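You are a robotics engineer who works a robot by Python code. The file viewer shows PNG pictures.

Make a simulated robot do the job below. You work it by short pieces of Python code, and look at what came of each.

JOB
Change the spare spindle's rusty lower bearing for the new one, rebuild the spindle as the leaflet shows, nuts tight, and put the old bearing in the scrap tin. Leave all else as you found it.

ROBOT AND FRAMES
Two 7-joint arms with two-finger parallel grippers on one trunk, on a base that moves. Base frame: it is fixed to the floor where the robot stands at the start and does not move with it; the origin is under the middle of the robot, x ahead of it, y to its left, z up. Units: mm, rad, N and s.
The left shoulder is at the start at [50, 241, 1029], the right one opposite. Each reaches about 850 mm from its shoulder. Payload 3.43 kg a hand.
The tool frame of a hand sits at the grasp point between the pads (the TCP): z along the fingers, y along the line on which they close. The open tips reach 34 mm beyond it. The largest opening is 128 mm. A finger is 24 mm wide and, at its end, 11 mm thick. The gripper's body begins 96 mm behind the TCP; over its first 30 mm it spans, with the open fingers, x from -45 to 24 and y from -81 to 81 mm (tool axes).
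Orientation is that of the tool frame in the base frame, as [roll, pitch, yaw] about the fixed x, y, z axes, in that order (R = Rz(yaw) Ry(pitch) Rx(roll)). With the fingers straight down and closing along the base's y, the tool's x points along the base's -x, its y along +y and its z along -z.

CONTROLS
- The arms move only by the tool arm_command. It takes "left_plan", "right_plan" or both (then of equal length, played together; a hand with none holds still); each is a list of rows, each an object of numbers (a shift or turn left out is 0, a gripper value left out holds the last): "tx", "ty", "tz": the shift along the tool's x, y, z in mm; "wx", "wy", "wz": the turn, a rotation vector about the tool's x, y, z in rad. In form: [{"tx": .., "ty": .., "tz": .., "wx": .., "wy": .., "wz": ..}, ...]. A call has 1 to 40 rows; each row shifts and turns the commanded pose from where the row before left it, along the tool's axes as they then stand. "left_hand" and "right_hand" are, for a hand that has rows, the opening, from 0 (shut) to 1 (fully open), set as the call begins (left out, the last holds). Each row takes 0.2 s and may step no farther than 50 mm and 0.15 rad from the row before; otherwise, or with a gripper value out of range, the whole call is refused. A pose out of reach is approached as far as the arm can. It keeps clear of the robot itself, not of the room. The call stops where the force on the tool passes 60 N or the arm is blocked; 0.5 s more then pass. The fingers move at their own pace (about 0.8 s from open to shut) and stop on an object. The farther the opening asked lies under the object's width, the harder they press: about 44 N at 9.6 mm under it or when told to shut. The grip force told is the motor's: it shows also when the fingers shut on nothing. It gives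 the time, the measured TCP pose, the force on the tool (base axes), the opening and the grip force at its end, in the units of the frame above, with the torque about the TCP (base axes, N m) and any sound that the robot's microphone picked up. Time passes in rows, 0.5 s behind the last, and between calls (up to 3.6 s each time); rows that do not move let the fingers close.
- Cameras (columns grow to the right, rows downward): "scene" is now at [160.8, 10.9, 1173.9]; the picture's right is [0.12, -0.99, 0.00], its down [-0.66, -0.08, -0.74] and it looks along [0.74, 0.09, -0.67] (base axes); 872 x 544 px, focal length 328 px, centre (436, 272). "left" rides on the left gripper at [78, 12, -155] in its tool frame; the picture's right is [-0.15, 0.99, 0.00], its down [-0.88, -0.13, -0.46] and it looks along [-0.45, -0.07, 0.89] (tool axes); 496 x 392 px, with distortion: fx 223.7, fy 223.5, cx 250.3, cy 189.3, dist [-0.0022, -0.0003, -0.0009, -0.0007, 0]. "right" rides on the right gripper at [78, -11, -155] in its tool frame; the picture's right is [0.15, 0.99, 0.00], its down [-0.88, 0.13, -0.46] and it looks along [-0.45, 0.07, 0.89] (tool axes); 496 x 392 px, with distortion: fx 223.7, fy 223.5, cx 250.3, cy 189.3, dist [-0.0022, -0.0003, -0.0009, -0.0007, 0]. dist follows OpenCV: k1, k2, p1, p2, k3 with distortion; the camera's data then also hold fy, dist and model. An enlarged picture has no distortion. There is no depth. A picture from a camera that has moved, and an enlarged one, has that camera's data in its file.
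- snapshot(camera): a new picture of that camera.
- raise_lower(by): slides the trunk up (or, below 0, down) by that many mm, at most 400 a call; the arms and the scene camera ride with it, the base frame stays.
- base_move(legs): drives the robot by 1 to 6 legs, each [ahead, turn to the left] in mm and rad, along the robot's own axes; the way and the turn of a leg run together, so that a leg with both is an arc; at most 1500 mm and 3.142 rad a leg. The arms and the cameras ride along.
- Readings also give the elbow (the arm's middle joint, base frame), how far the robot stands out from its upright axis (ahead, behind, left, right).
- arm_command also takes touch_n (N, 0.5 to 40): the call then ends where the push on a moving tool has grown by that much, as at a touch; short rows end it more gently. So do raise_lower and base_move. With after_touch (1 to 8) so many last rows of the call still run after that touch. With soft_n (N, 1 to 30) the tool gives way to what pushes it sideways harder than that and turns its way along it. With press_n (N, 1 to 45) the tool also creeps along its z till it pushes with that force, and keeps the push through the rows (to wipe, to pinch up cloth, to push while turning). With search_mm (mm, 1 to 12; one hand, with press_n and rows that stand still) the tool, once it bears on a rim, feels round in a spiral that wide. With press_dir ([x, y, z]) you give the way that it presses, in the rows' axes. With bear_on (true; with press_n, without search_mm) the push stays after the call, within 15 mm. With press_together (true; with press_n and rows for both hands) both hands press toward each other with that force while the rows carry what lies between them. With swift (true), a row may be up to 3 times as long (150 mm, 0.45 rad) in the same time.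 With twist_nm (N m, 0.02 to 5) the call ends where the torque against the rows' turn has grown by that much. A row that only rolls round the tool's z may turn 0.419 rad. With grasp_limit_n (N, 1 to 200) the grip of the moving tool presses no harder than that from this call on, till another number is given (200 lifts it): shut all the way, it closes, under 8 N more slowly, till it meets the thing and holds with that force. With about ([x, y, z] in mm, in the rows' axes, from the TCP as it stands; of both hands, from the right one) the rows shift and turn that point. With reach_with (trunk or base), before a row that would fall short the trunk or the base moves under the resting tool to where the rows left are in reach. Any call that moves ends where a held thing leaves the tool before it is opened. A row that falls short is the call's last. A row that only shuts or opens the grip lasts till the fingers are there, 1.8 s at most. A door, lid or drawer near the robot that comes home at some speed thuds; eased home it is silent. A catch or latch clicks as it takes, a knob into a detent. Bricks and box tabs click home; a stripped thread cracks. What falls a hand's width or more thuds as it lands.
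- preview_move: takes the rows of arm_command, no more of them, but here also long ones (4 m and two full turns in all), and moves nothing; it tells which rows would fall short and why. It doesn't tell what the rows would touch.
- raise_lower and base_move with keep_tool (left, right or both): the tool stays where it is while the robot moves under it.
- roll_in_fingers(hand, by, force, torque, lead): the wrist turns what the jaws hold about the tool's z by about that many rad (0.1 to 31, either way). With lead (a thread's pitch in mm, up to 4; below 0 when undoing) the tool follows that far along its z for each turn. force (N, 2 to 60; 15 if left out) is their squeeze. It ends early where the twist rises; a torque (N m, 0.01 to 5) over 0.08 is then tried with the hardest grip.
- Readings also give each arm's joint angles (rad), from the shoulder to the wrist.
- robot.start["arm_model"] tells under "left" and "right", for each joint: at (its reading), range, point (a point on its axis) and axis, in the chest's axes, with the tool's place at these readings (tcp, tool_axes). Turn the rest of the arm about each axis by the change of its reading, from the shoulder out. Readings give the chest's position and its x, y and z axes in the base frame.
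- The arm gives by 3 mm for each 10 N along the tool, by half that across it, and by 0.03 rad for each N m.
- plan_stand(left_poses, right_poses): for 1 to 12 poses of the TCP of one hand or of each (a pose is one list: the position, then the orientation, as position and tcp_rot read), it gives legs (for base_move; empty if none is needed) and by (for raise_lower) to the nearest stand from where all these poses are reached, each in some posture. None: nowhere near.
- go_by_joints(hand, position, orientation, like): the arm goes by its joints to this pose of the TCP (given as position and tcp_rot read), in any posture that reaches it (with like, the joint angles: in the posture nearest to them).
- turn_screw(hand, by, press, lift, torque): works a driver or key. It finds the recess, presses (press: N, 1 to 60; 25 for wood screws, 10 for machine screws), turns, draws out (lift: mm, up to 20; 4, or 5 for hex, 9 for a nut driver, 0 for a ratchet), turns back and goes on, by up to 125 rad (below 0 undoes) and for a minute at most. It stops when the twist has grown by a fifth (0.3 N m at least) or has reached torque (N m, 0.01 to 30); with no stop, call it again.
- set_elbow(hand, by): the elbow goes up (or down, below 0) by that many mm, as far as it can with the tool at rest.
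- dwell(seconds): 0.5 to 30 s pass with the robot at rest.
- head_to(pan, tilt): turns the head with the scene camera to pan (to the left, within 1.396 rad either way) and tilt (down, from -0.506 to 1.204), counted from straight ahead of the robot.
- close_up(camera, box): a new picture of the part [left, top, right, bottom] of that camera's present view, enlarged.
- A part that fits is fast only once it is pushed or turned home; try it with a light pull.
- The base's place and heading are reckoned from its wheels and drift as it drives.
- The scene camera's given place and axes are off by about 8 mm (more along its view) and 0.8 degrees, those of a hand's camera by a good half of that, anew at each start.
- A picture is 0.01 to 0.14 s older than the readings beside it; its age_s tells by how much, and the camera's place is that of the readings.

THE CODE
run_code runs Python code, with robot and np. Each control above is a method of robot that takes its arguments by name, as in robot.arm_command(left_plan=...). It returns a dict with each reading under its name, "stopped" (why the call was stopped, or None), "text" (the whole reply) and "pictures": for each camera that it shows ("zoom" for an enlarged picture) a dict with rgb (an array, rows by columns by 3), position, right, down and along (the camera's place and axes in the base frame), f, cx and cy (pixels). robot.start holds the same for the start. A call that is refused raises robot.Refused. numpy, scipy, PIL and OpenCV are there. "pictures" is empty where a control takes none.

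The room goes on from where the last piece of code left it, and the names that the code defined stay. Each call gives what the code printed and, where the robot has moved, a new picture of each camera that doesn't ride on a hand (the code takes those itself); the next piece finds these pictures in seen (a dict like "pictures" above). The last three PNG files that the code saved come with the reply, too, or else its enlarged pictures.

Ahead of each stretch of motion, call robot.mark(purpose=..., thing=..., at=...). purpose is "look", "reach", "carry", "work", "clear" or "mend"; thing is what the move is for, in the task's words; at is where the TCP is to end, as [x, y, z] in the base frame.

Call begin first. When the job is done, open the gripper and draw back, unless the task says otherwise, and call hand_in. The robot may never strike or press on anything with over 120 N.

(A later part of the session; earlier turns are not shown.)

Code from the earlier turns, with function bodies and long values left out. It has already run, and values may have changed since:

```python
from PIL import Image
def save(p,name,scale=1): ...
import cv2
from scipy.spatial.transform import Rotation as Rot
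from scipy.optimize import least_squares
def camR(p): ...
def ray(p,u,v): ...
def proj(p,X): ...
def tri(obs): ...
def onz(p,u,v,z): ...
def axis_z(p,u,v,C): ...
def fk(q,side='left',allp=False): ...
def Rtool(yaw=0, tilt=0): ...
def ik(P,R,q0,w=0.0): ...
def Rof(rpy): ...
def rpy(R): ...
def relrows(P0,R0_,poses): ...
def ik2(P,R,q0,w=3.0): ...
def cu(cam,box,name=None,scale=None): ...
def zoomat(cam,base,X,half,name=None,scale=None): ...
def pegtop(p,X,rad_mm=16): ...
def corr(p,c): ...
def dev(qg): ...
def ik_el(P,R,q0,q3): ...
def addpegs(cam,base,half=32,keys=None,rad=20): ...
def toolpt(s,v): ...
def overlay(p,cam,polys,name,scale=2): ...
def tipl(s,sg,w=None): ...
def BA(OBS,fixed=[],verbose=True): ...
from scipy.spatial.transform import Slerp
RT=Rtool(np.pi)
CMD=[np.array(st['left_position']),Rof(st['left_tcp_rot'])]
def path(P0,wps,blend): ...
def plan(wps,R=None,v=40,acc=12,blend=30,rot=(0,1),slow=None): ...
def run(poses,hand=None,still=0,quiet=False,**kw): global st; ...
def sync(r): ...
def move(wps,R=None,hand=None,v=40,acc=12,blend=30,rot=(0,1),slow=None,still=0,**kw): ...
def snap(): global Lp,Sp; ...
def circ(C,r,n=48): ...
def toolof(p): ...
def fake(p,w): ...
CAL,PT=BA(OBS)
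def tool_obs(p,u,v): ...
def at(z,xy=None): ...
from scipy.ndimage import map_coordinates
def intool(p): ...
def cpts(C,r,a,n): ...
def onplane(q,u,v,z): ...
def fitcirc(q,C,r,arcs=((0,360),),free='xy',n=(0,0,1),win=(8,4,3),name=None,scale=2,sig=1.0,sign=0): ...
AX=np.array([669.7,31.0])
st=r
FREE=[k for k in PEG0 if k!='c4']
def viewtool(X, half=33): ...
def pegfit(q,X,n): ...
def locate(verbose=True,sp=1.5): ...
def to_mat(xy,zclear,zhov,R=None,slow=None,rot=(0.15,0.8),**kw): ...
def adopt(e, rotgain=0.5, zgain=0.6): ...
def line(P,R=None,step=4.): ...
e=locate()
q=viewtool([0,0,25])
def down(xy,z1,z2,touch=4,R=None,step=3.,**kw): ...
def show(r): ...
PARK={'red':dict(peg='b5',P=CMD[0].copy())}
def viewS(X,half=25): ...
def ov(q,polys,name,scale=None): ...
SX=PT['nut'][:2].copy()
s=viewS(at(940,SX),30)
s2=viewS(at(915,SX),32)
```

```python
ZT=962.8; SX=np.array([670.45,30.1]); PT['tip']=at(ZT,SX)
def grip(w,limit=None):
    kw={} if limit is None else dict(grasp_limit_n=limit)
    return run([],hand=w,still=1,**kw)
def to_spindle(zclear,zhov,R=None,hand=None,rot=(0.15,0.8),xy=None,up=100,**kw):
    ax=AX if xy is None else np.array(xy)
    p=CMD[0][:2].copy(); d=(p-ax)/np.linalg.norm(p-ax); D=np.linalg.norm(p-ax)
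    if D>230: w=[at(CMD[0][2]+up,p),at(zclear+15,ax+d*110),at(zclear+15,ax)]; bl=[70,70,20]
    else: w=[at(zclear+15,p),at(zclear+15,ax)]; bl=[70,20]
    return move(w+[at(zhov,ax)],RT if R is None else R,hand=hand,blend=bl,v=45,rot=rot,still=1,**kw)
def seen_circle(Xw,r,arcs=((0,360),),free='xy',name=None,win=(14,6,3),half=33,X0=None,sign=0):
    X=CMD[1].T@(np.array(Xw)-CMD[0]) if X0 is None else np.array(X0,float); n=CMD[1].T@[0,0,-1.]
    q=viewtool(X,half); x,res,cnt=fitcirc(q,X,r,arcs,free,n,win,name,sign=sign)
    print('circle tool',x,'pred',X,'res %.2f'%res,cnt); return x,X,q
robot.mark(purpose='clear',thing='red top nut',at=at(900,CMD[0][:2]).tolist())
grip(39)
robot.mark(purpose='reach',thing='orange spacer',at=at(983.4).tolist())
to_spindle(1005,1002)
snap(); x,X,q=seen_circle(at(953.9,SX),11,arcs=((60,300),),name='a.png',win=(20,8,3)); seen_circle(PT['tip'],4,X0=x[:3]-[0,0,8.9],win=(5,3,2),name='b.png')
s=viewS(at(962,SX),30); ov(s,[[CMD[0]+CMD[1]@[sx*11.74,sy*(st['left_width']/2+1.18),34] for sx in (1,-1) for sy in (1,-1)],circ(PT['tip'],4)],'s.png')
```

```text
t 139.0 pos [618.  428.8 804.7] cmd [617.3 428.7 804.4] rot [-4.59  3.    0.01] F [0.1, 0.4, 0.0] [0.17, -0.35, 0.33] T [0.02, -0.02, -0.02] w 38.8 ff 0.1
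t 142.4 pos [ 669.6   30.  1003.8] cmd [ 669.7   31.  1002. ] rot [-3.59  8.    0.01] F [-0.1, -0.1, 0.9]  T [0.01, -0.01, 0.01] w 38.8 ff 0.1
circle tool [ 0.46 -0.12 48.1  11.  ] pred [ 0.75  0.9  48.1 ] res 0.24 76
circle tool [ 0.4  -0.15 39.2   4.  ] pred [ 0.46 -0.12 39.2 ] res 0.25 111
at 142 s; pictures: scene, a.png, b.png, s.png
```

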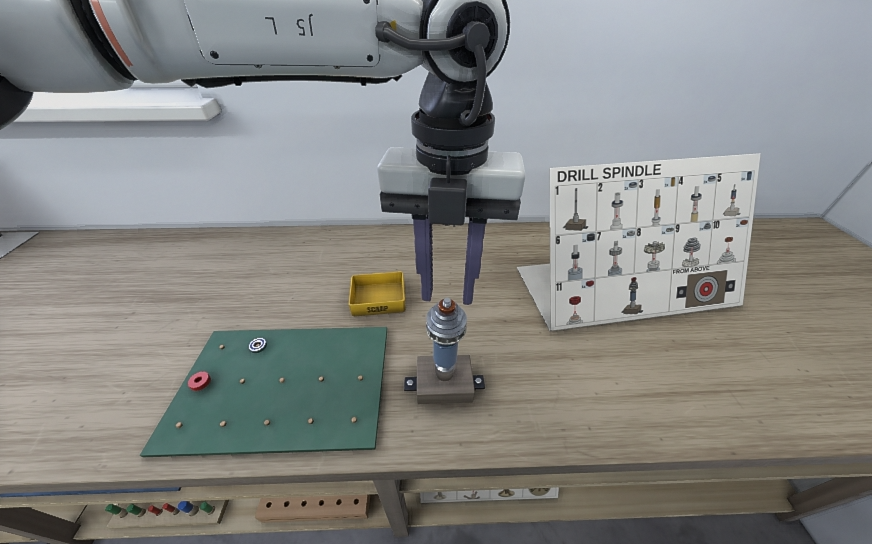

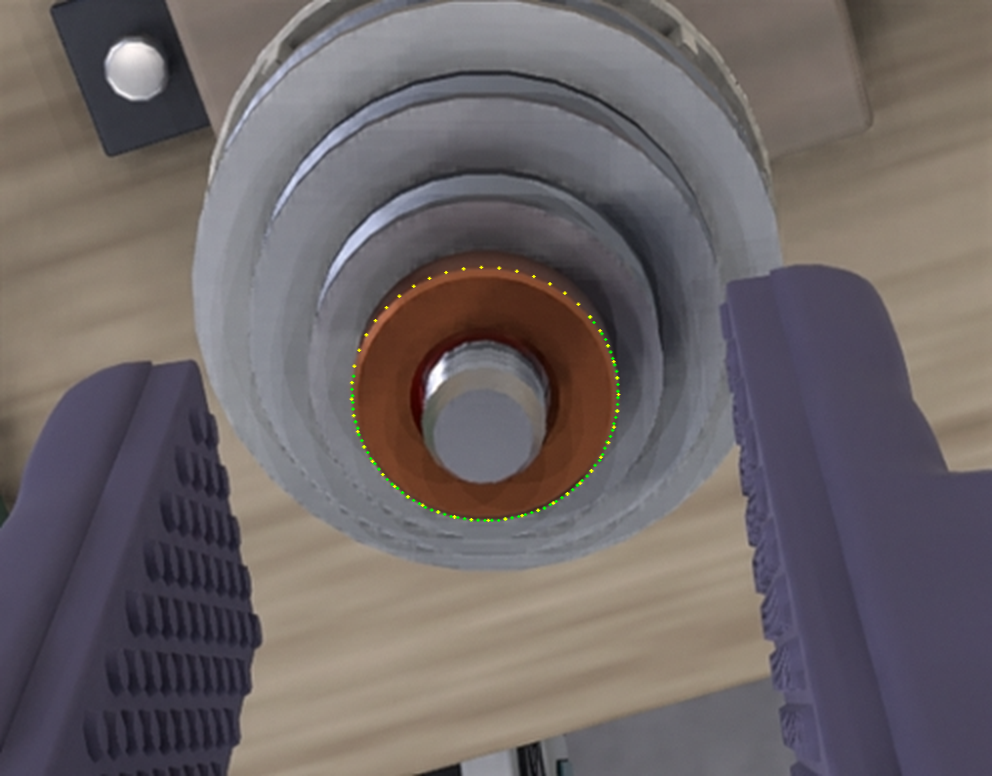

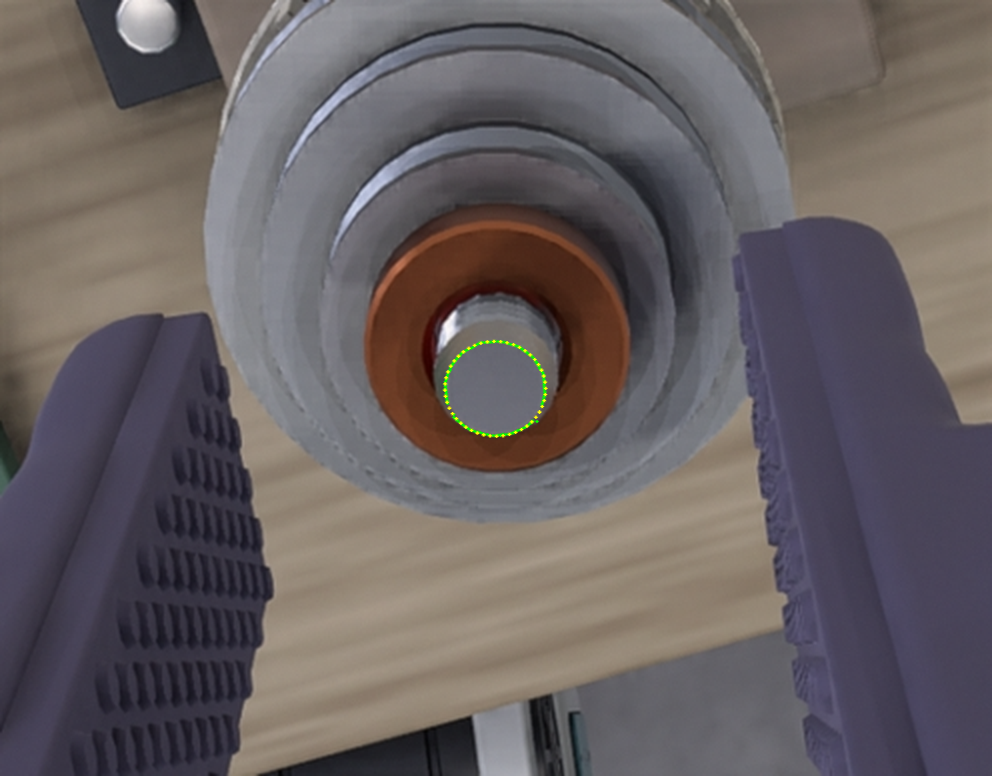

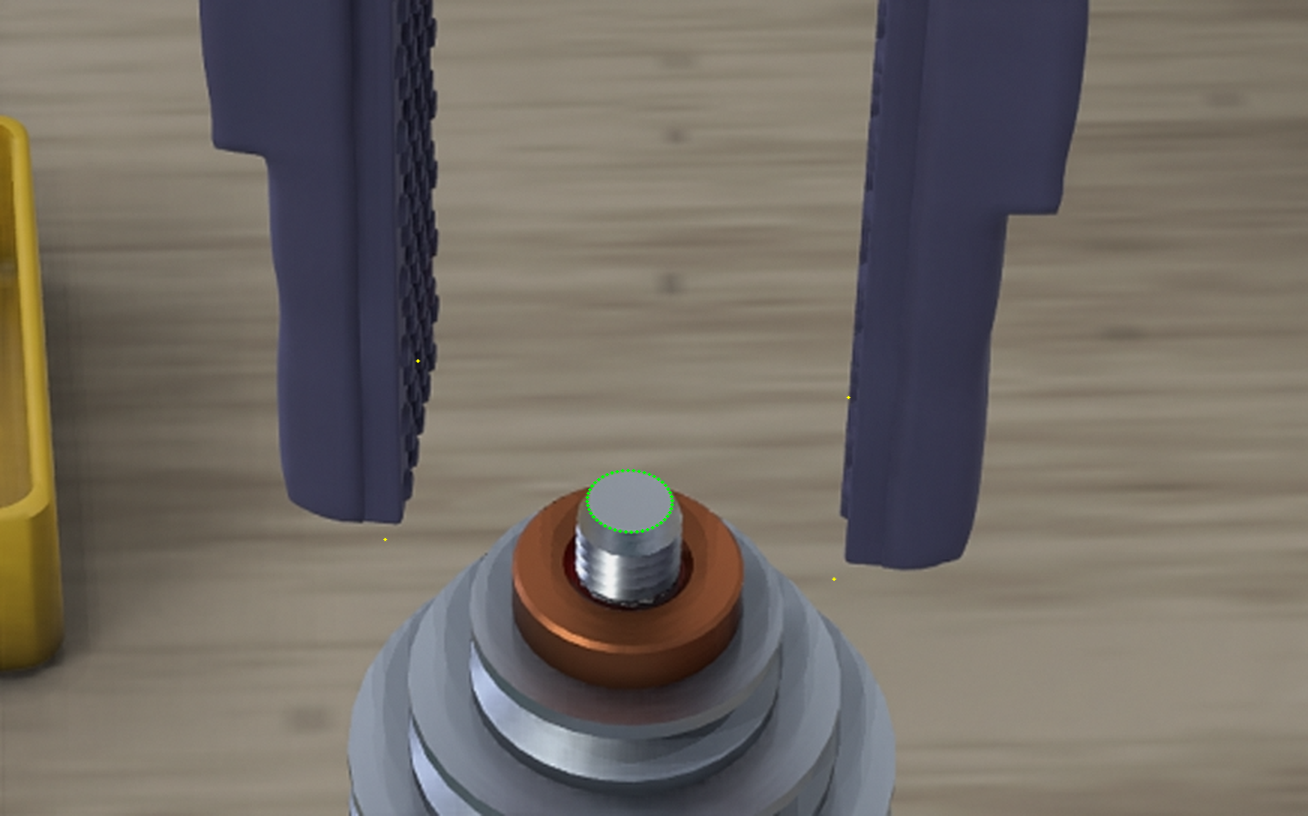

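```python
def corners(q,P,R,w):
    im=cv2.GaussianBlur(q['rgb'].astype(np.float32),(0,0),0.8); m=((im[...,2]-im[...,1])>0.2*im[...,1])&(im[...,0]>0.85*im[...,1])&(im[...,0]<1.3*im[...,1])&(im[...,1]<105)
    m=cv2.morphologyEx(m.astype(np.uint8),cv2.MORPH_OPEN,np.ones((3,3),np.uint8))>0
    yy,xx=np.nonzero(m); out=[]; pxmm=q['f']/np.linalg.norm(P-q['position'])
    for sy in (-1,1):
        t=np.array([-11.74,sy*(w/2+1.18),34]); u,v=proj(q,P+R@t)
        k=(abs(xx-u)<5*pxmm)&(abs(yy-v)<4.5*pxmm)
        if k.sum()<30: continue
        sc=-sy*0.8*xx[k]+yy[k]; j=sc>=sc.max()-0.8
        out.append((t,xx[k][j].mean()+0.5-sy*0.9,yy[k][j].mean()+0.5+0.9))
    return out
def locate_sp(hobs,anchor=True,name='s.png',usec=True):
    # hobs: list of (world point, tool-frame point as fitted in the hand picture)
    Pm=np.array(st['left_position']); P0=(CMD[0]+Pm)/2; Rm=Rof(st['left_tcp_rot']); R0=Rot.from_rotvec(0.6*Rot.from_matrix(Rm@CMD[1].T).as_rotvec()).as_matrix()@CMD[1]
    q=viewS(P0+R0@[0,0,34]-[0,0,4],36)
    if anchor:
        x,res,cnt=fitcirc(q,PT['tip'],4,free='yz',win=(7,3,2)); 
        if res<0.4 and cnt>90: q['position']=q['position']+PT['tip']-x[:3]
        print('anchor',x[:3]-PT['tip'],round(res,2),cnt)
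    cs=corners(q,P0,R0,st['left_width']) if usec else []; qt=intool(Lp); tip=np.array([0,0,34.])
    def pose(x): R=Rot.from_rotvec(x[3:]/1000).as_matrix()@R0; return P0+R0@tip+x[:3]-R@tip,R
    def f(x):
        P,R=pose(x); res=list(x[:3]/1.2)+list(x[3:]/2.)
        for Xw,Xt in hobs: res+=list((proj(qt,R.T@(Xw-P))-proj(qt,Xt))*np.linalg.norm(Xt-qt['position'])/qt['f']/0.15)
        for t,u,v in cs: X=P+R@t; res+=list((proj(q,X)-[u,v])*np.linalg.norm(X-q['position'])/q['f']/0.35)
        return res
    s=least_squares(f,np.zeros(6),loss='soft_l1',f_scale=2); P,R=pose(s.x); e=P+R@tip-(CMD[0]+CMD[1]@tip)
    ov(q,[[P+R@t for t,u,v in cs] or [P],circ(PT['tip'],4)],name)
    print('tip err',e,'res',s.fun[6:]); return e
def adopt(e,rotgain=0.35,zgain=0.8):
    Rm=Rof(st['left_tcp_rot']); w=Rot.from_matrix(Rm@CMD[1].T).as_rotvec(); tip=np.array([0,0,34.])
    T=CMD[0]+CMD[1]@tip+np.array([e[0],e[1],zgain*e[2]+(1-zgain)*(st['left_position'][2]-CMD[0][2])])
    CMD[1]=Rot.from_rotvec(w*rotgain).as_matrix()@CMD[1]; CMD[0]=T-CMD[1]@tip
e=locate_sp([(PT['tip'],np.array([0.4,-0.15,39.2]))])
```

```text
anchor [ 0.   -0.02 -0.08] 0.01 120
tip err [ 0.92 -1.11  1.45] res [ 0.23 -0.06  0.03  0.22  0.37  0.09]
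at 142 s; pictures: s.png
```

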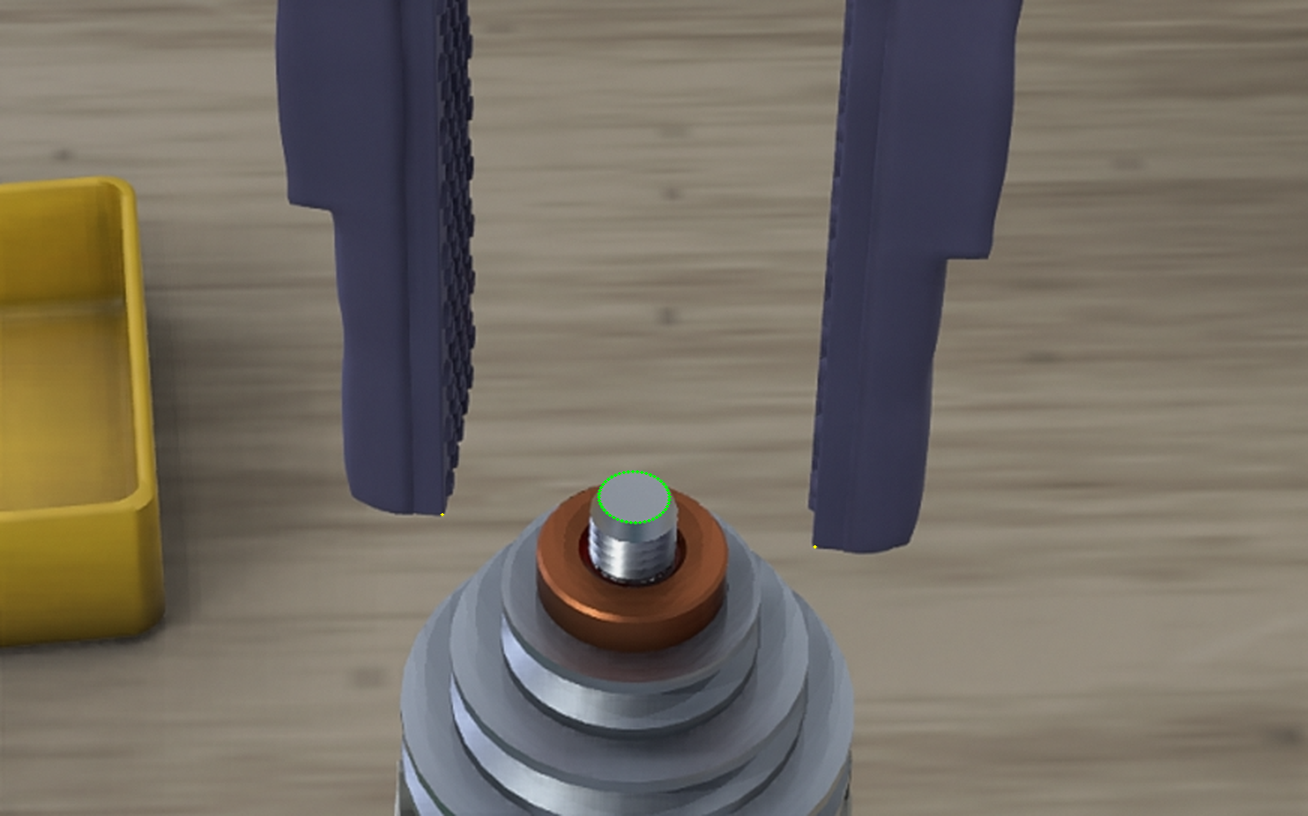

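```python
AX=SX.copy(); adopt(e,0.6)
move([at(983.1)],RT,v=15,acc=8)
grip(0,15)
snap(); x,X,q=seen_circle(at(953.9,SX),11,arcs=((110,250),),name='a.png',win=(10,6,3)); x,X,q=seen_circle(PT['tip'],4,X0=x[:3]-[0,0,8.9],win=(5,3,2))
s=viewS(at(955,SX),30); save(s,'s.png',1.5)
```

```text
t 143.3 pos [668.5  30.2 983.6] cmd [670.45  30.1  983.1 ] rot [-1.59 -3.    3.  ] F [0.3, -0.5, 0.4]  T [-0.03, -0.02, 0.02] w 38.8 ff 0.1
t 145.1 pos [668.6  30.2 983.5] cmd [670.45  30.1  983.1 ] rot [-1.59 -3.    3.  ] F [0.0, -0.3, -0.2] [-0.07, 0.09, 0.02] T [-0.01, 0.0, 0.0] w 21.0 ff 11.9
circle tool [ 0.   0.  29.2 11. ] pred [ 0.   0.  29.2] res 2.25 45
circle tool [ 0.   0.  20.3  4. ] pred [ 0.   0.  20.3] res 1.00 44
at 145 s; pictures: scene, a.png, s.png
```

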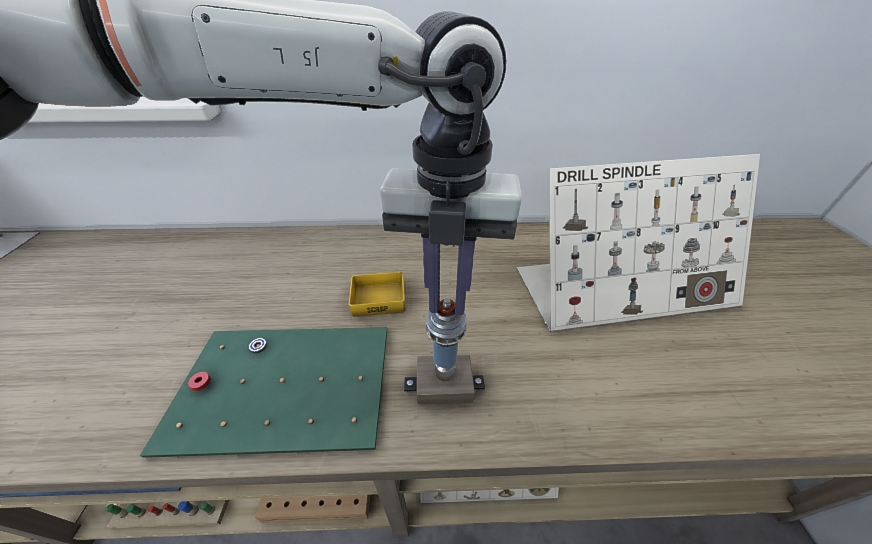

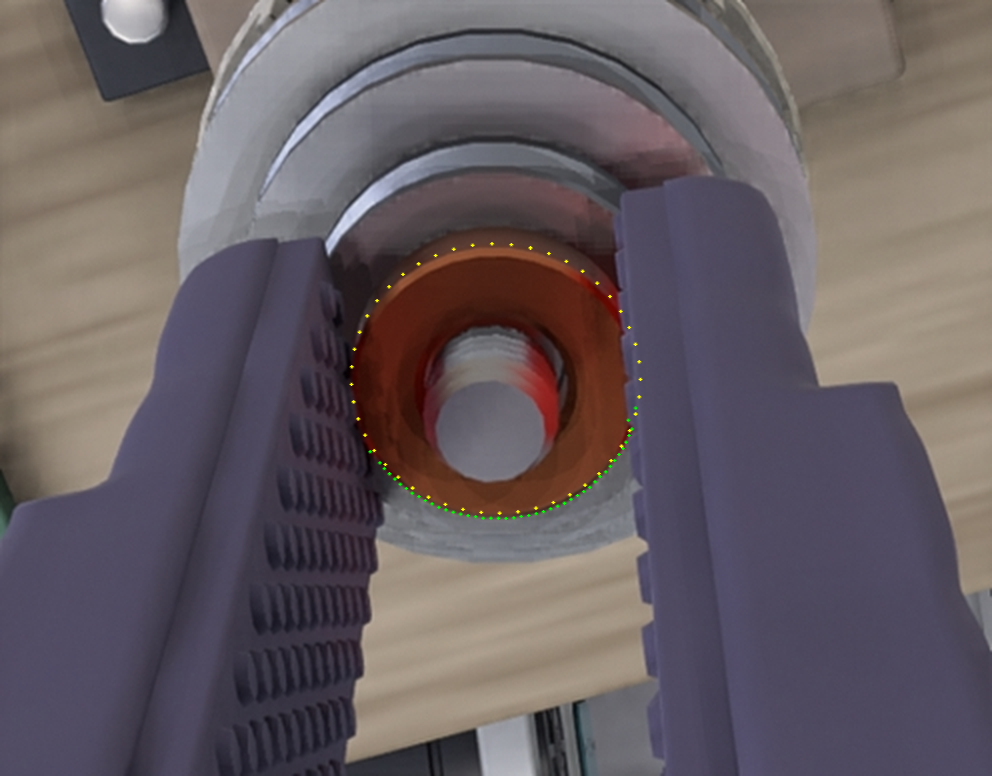

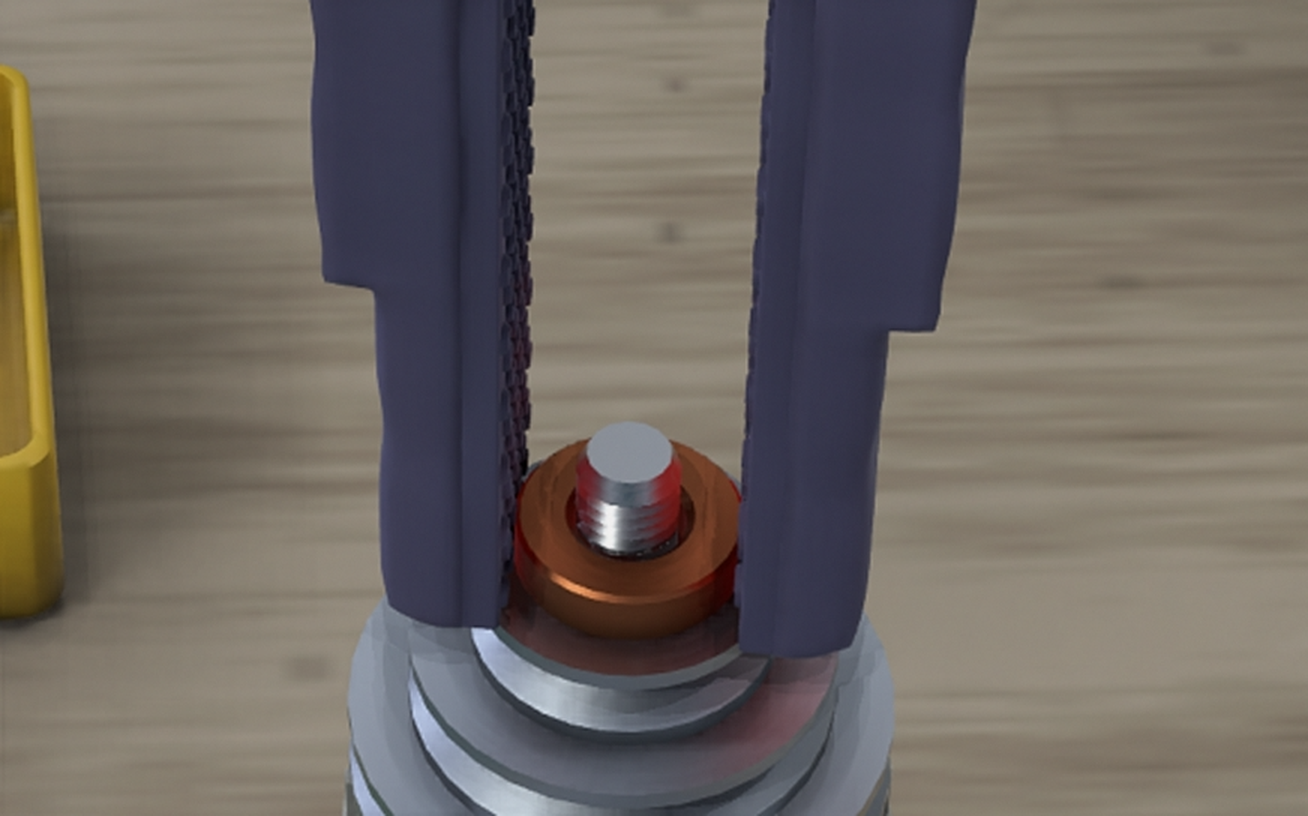

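```python
_ls=least_squares
def fitcirc(q,C,r,arcs=((0,360),),free='xy',n=(0,0,1),win=(8,4,3),name=None,scale=None,sig=1.0,sign=0):
    scale=scale or (1.5 if q['rgb'].shape[1]>600 else 2)
    im=cv2.GaussianBlur(q['rgb'].astype(np.float32),(0,0),sig)
    a=np.radians(np.concatenate([np.arange(s,e,3.) for s,e in arcs])); x=np.r_[np.array(C,float),r]; idx=['xyzr'.index(c) for c in free]
    for w in win:
        uv=proj(q,cpts(x[:3],x[3],a,n)); uv2=proj(q,cpts(x[:3],x[3],a+1e-3,n)); t=uv2-uv; t/=np.linalg.norm(t,axis=1)[:,None]; nr=np.c_[t[:,1],-t[:,0]]
        c0=proj(q,x[:3]); nr*=np.sign(((uv-c0)*nr).sum(1))[:,None]
        s=np.arange(-w,w+.01,.25); X=uv[:,None,:]+nr[:,None,:]*s[None,:,None]-0.5
        pr=np.stack([map_coordinates(im[...,c],[X[...,1],X[...,0]],order=3,mode='nearest') for c in range(3)],-1)
        gr=np.gradient(pr,axis=1); g=np.linalg.norm(gr,axis=2) if sign==0 else sign*gr.sum(2)
        k=g.argmax(1); ok=(k>0)&(k<len(s)-1)&(g.max(1)>0.35); E=uv+nr*s[k][:,None]
        if ok.sum()<6: return x,9.,0
        def f(y):
            z=x.copy(); z[idx]+=y-10; return ((proj(q,cpts(z[:3],z[3],a[ok],n))-E[ok])*nr[ok]).sum(1)
        y=np.full(len(idx),10.)
        for fs in ((3,0.6) if w>4 else (0.6,)): so=least_squares(f,y,loss='cauchy',f_scale=fs); y=so.x
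        x[idx]+=y-10
    if name:
        I=np.array(Image.fromarray(q['rgb']).resize((int(q['rgb'].shape[1]*scale),int(q['rgb'].shape[0]*scale)),Image.LANCZOS))
        for e in E[ok]: cv2.circle(I,tuple(((e*scale-.5)*8).astype(int)),8,(0,255,0),-1,cv2.LINE_AA,3)
        for e in proj(q,cpts(x[:3],x[3],np.radians(np.arange(0,360,7.5)),n)): cv2.circle(I,tuple(((e*scale-.5)*8).astype(int)),9,(255,255,0),-1,cv2.LINE_AA,3)
        Image.fromarray(I).save(name)
    return x,float(np.median(abs(so.fun))),int(ok.sum())
x,X,q=seen_circle(PT['tip'],4,win=(8,3,2))
robot.mark(purpose='carry',thing='orange spacer',at=at(802,PT['a3'][:2]).tolist())
r=to_mat(PT['a3'],1003,818,slow=[(0,18,8)])
snap(); e=locate(); x,X,q=seen_circle(None if 0 else at(0),11,X0=[0,0,29.2],arcs=((110,250),),name='a.png',win=(10,6,3))
```

```text
circle tool [-0.3  -0.33 20.3   4.  ] pred [ 0.   0.  20.3] res 0.04 117
t 148.5 pos [568.8 289.3 817.4] cmd [568.49 288.83 818.  ] rot [ 1.59 -3.    0.  ] F [0.0, 0.1, -0.3]  T [-0.01, 0.04, 0.01] w 21.0 ff 11.9
locate ['a1', 'a2', 'a3', 'a4', 'a5', 'b2', 'b3', 'b4'] tip err [-1.6   1.3  -1.96] rot mrad [-0.72  0.1  -1.24] maxres 9.5
circle tool [-0.14 -0.24 29.2  11.  ] pred [ 0.   0.  29.2] res 0.49 45
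at 149 s; pictures: scene, t.png, a.png
```

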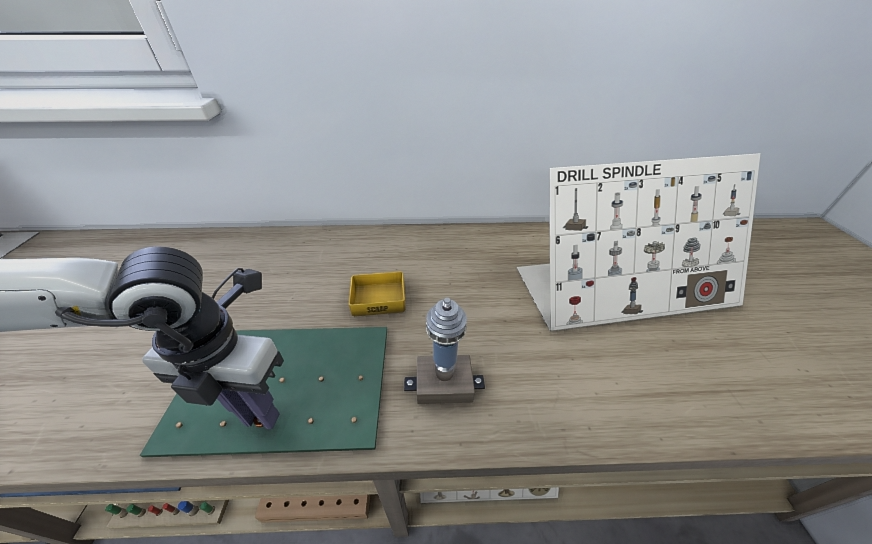

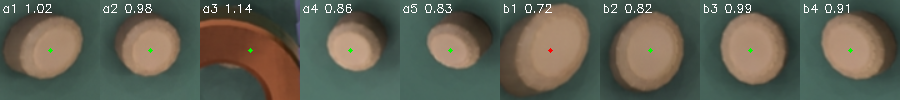

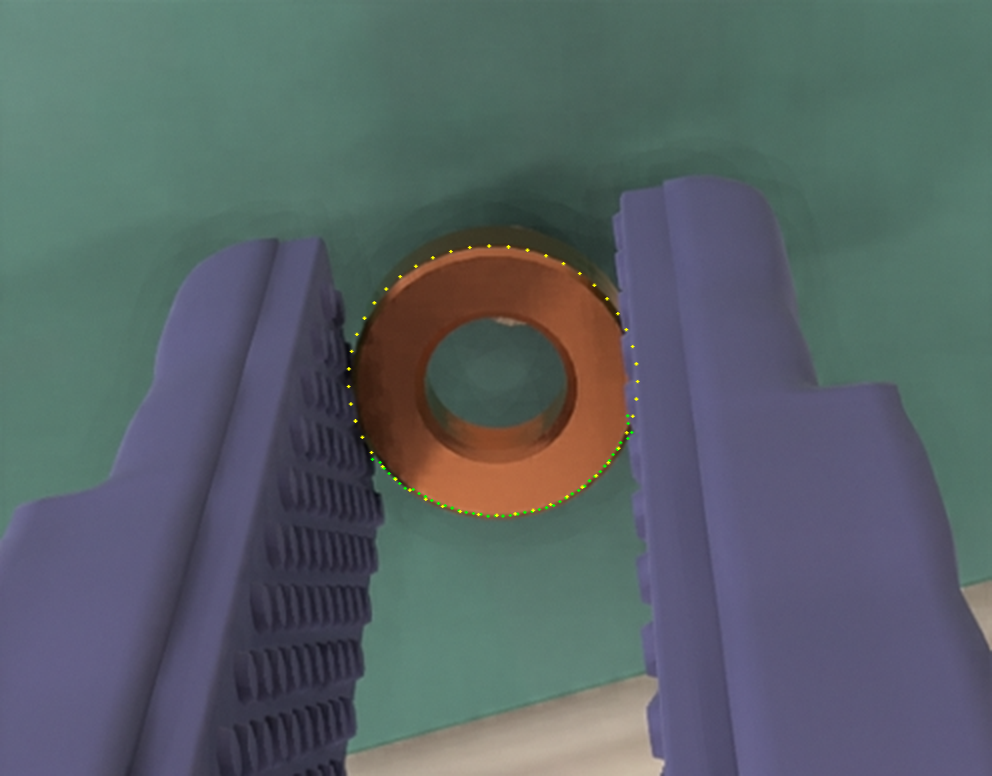

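```python
FREE.remove('a3'); e=locate(); adopt(e,0.3,0.6)
r=down(PT['a3'][:2]-[-0.15,0],810,799,touch=3,step=2.5)
snap(); e=locate(); x,X,q=seen_circle(at(0),11,X0=[0,0,29.2],arcs=((110,250),),name='a.png',win=(10,6,3))
```

```text
locate ['a1', 'a2', 'a4', 'a5', 'b1', 'b2', 'b3', 'b4'] tip err [-1.59  1.2  -1.74] rot mrad [-1.18 -1.87 -0.87] maxres 1.4
t 150.7 pos [569.5 287.4 802.3] cmd [568.64 288.83 802.3 ] rot [ 0.59  1.   -0.  ] F [-0.3, -0.1, 1.5]  T [0.04, -0.03, 0.01] w 21.0 ff 11.2
    ["stopped in row 7 (left hand): the force on the tool changed by as much as was asked; the commanded pose now lies on the row's line, as far along as the tool got"]
locate ['a1', 'a2', 'a4', 'a5', 'b1', 'b2', 'b3', 'b4'] tip err [ 0.21 -0.66 -1.4 ] rot mrad [-0.59 -1.08 -1.25] maxres 0.8
circle tool [-0.15 -0.16 29.2  11.  ] pred [ 0.   0.  29.2] res 0.45 45
at 151 s; pictures: scene, t.png, a.png
```

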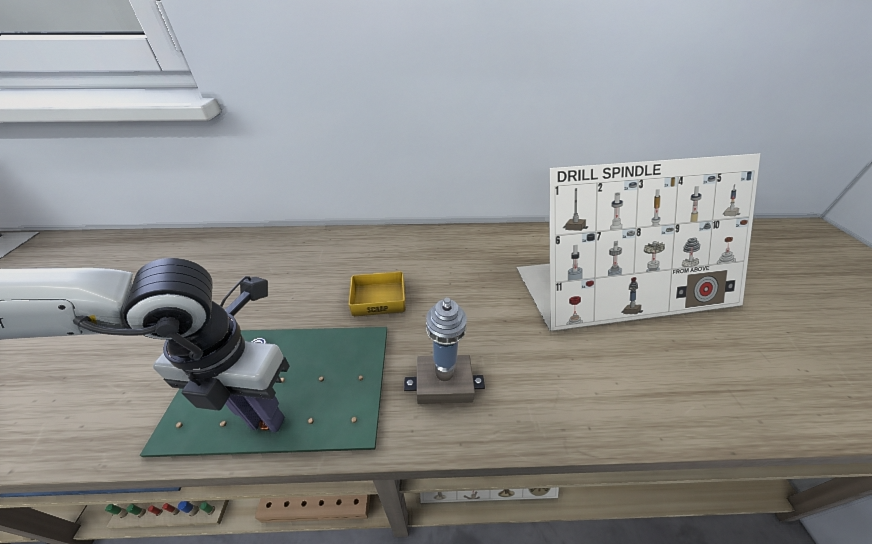

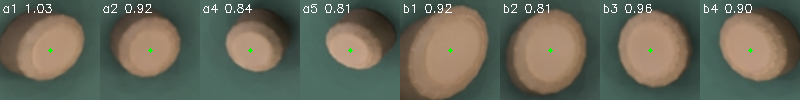

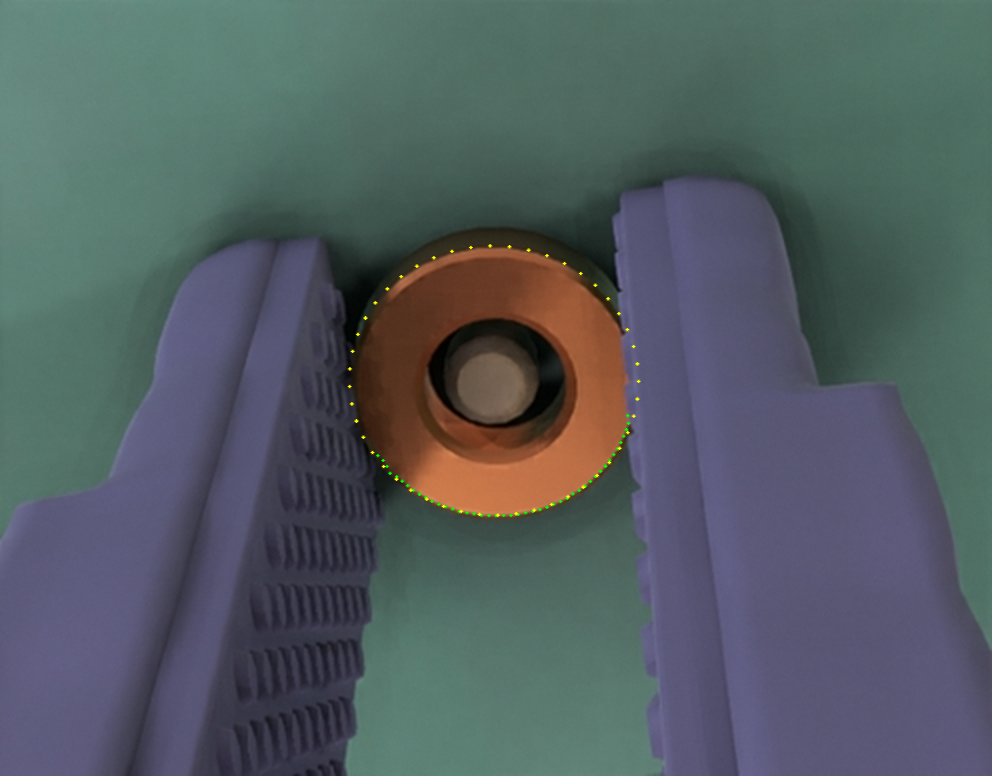

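```python
_locate=locate
def locate(**k):
    e=_locate(**k); e[2]+=1.0; return e
def park(name,peg,w,e):
    CMD[0][:2]+=0.7*e[:2]
    PARK[name]=dict(peg=peg,P=CMD[0].copy(),R=CMD[1].copy())
    robot.mark(purpose='clear',thing=name,at=at(900,CMD[0][:2]).tolist()); grip(w)
def hover_fix(rg=0.35):
    snap(); x,X,q=seen_circle(PT['tip'],4,win=(18,6,3),name='a.png')
    e=locate_sp([(PT['tip'],x[:3])]); return e
park('orange spacer','a3',32,e)
robot.mark(purpose='reach',thing='pulley',at=at(952.8).tolist())
to_spindle(1005,1000,hand=68)
e=hover_fix()
```

```text
t 151.2 pos [569.5 287.5 802.3] cmd [568.78 288.37 802.3 ] rot [ 0.59  1.   -0.  ] F [-0.4, 0.1, -0.4] [0.1, 0.08, 0.33] T [-0.01, -0.01, -0.02] w 32.0 ff 0.1
t 154.3 pos [ 670.4   29.  1001.1] cmd [ 670.45   30.1  1000.  ] rot [0.59 1.   2.  ] F [0.4, 0.0, 0.5]  T [0.0, -0.01, -0.03] w 68.1 ff 0.1
circle tool [-1.04 -0.78 37.2   4.  ] pred [ 0.   0.  37.2] res 0.26 119
anchor [ 0.    0.05 -0.06] 0.24 120
tip err [ 1.18 -0.81  0.4 ] res [-0.03 -0.11  0.15  0.34 -0.26 -0.29]
at 154 s; pictures: scene, a.png, s.png
```

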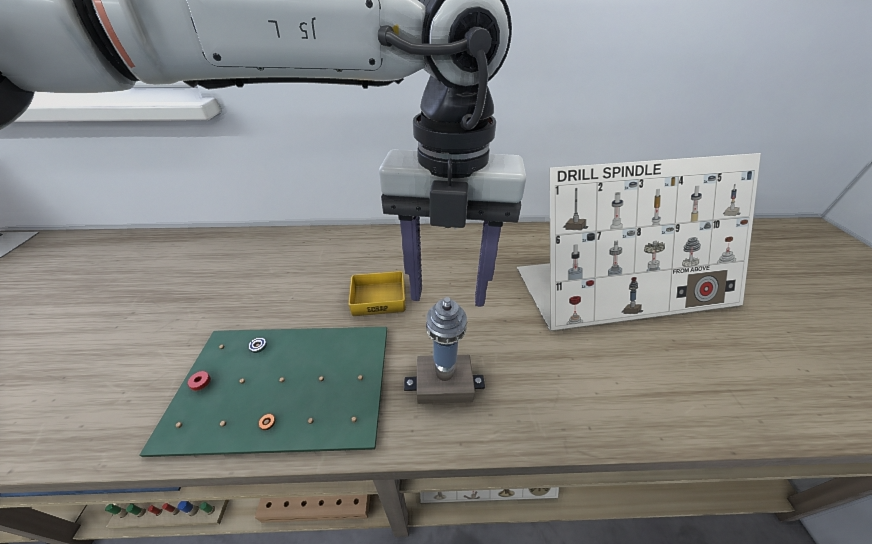

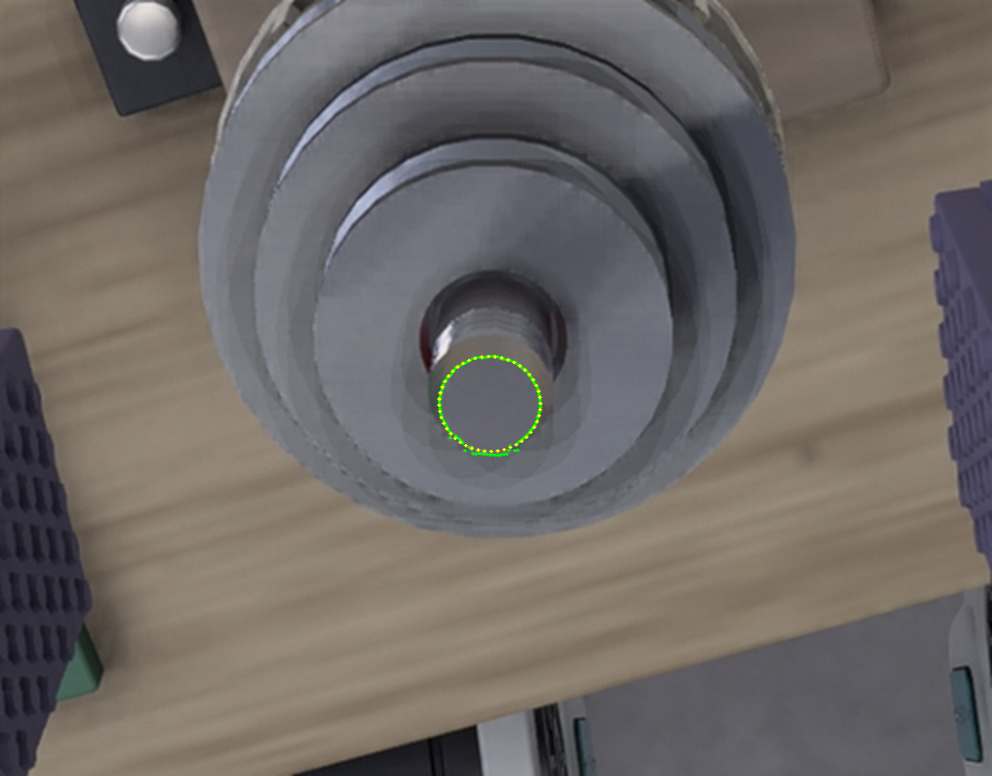

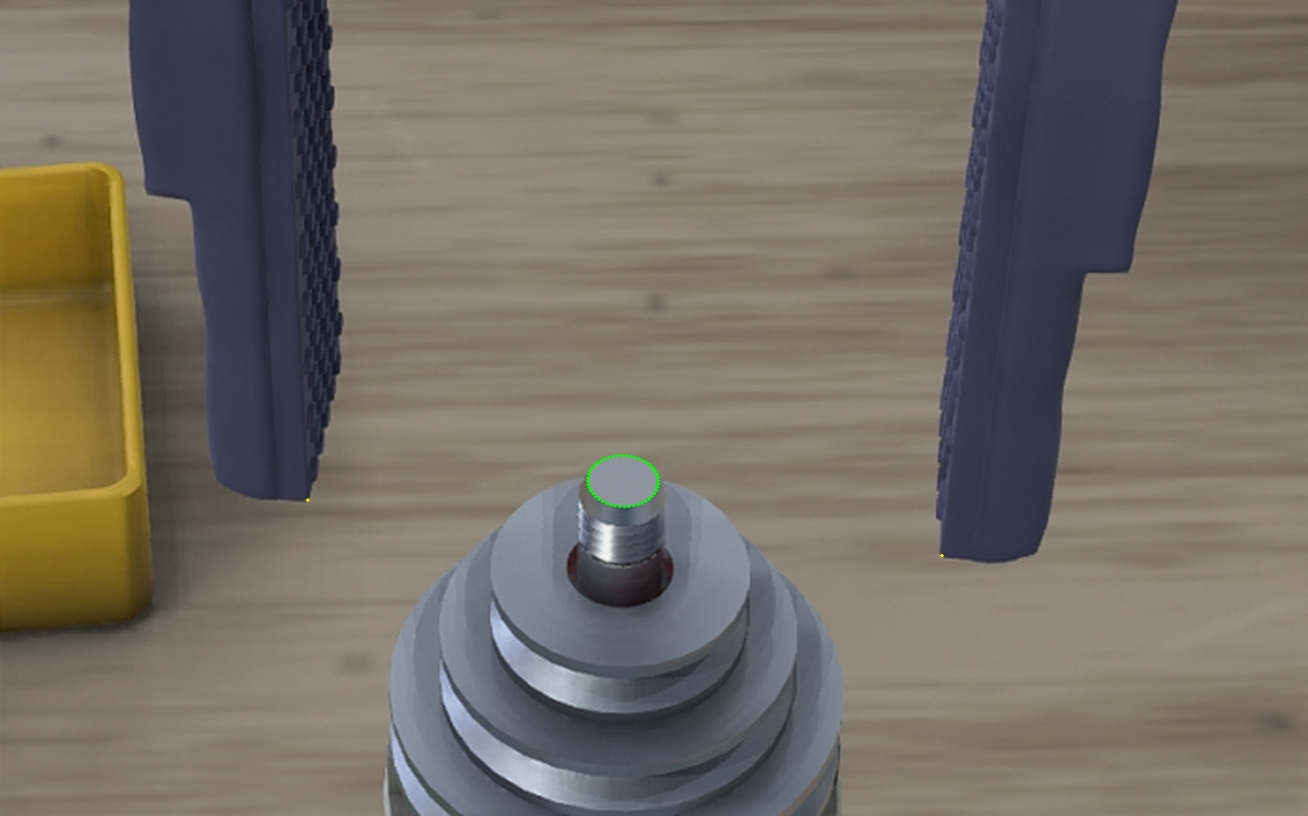

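```python
adopt(e,0.3)
move([at(952.9)],RT,v=22,acc=8)
snap(); x,X,q=seen_circle(PT['tip'],4,win=(14,5,3))
grip(0,22)
snap(); x,X,q=seen_circle(at(948.2),15,name='a.png',win=(10,5,3),half=45)
s=viewS(at(925,SX),36); save(s,'s.png',1.5)
```

```text
t 155.6 pos [669.1  30.7 952.6] cmd [670.45  30.1  952.9 ] rot [ 0.59  1.   -0.  ] F [-0.1, -0.3, 0.5]  T [-0.02, 0.02, -0.02] w 68.1 ff 0.0
circle tool [-0.19 -0.27 -9.9   4.  ] pred [-0.  -0.  -9.9] res 0.24 120
t 156.8 pos [669.1  30.7 952.6] cmd [670.45  30.1  952.9 ] rot [-0.59  1.    0.  ] F [-0.2, 0.1, -0.2] [-0.07, -0.11, 0.09] T [-0.04, 0.0, 0.05] w 52.8 ff 20.5
circle tool [-0.41 -0.15  4.7  15.  ] pred [0.  0.  4.7] res 0.98 104
at 157 s; pictures: scene, a.png, s.png
```

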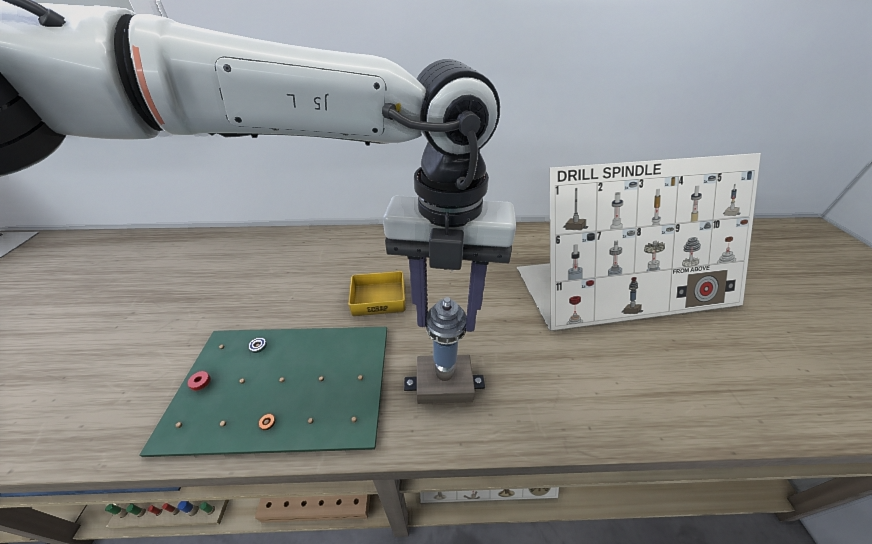

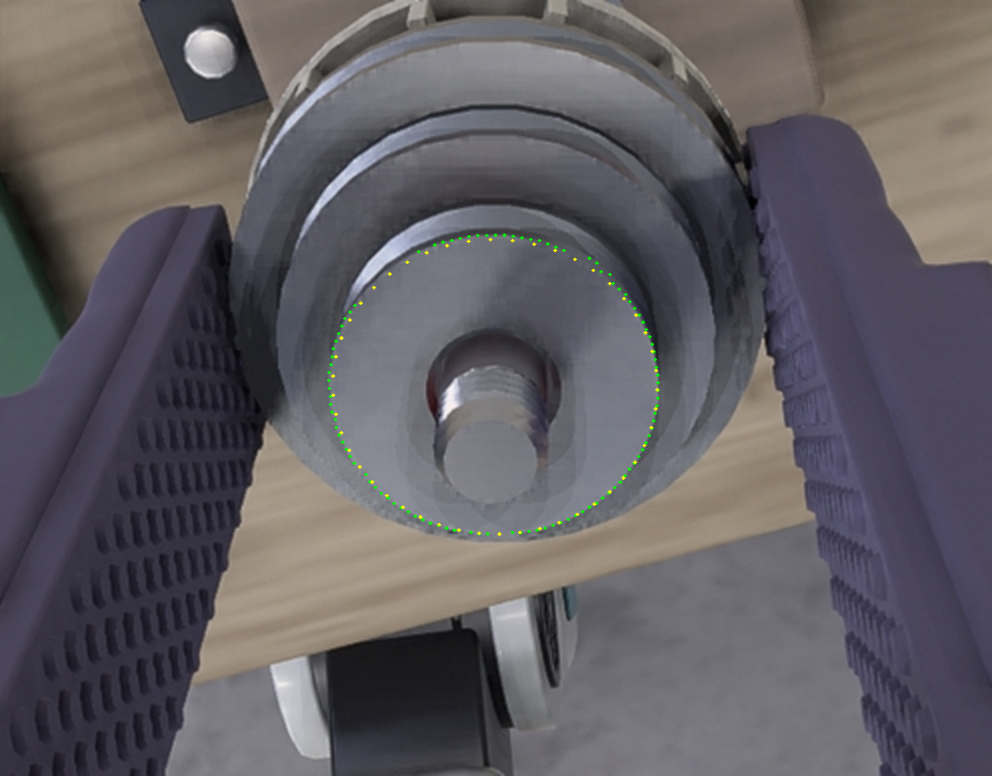

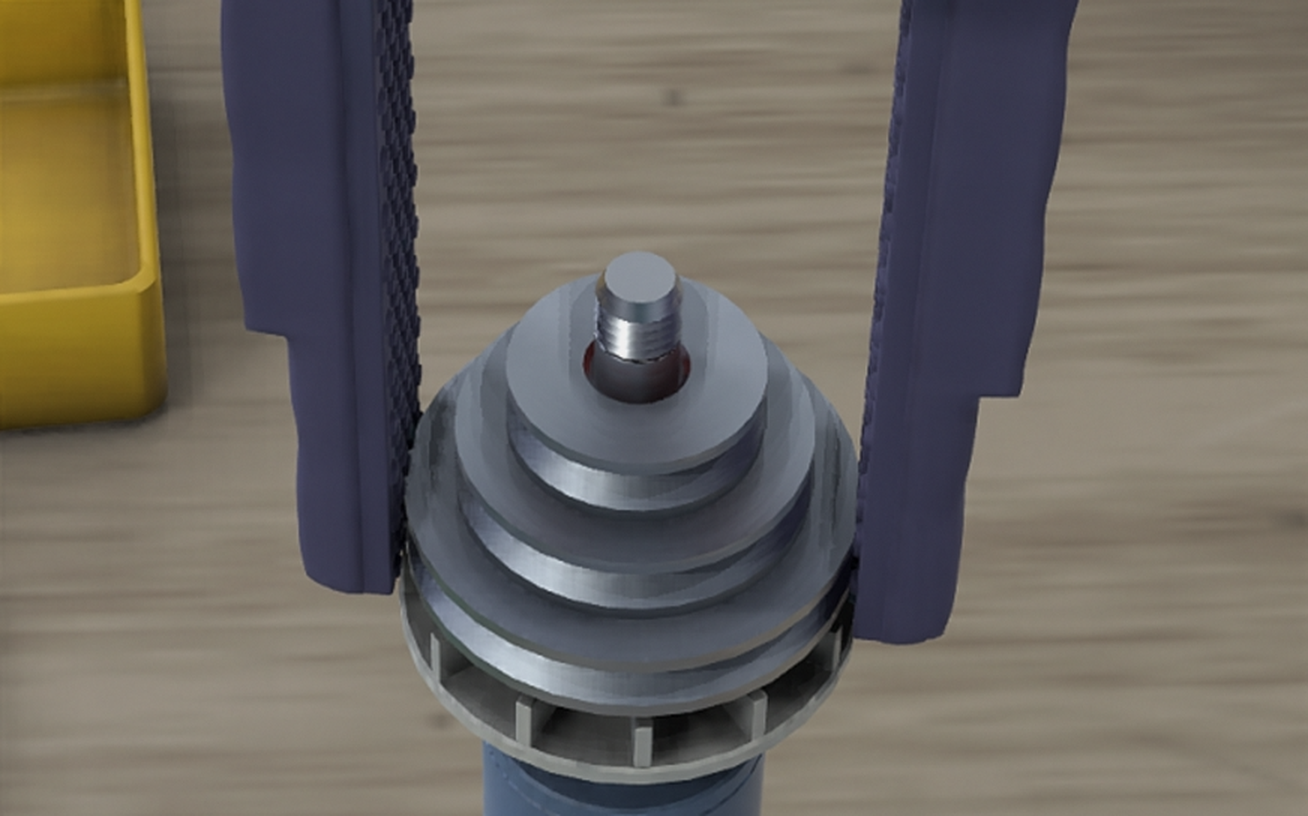

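```python
robot.mark(purpose='carry',thing='pulley',at=at(802,PT['a4'][:2]).tolist())
FREE.remove('a4')
r=to_mat(PT['a4'],1004,818,slow=[(0,48,10)])
snap(); e=locate(); x,X,q=seen_circle(at(0),15.1,X0=[-0.3,0,4.7],name='a.png',win=(10,5,3),half=45)
s=viewS(at(915,SX),36); save(s,'s.png',1.5)
```

```text
t 161.0 pos [558.2 353.5 816.1] cmd [558.73 353.3  818.  ] rot [-0.59 -1.   -0.  ] F [-0.3, 0.8, -1.4]  T [-0.01, 0.0, 0.0] w 52.8 ff 21.0
locate ['a2', 'a5', 'b3', 'b4'] tip err [-1.84  0.21 -2.26] rot mrad [-0.02  0.25 -0.79] maxres 0.4
circle tool [-0.2 -0.2  4.7 15.1] pred [-0.3  0.   4.7] res 0.55 112
at 161 s; pictures: scene, t.png, a.png, s.png
```

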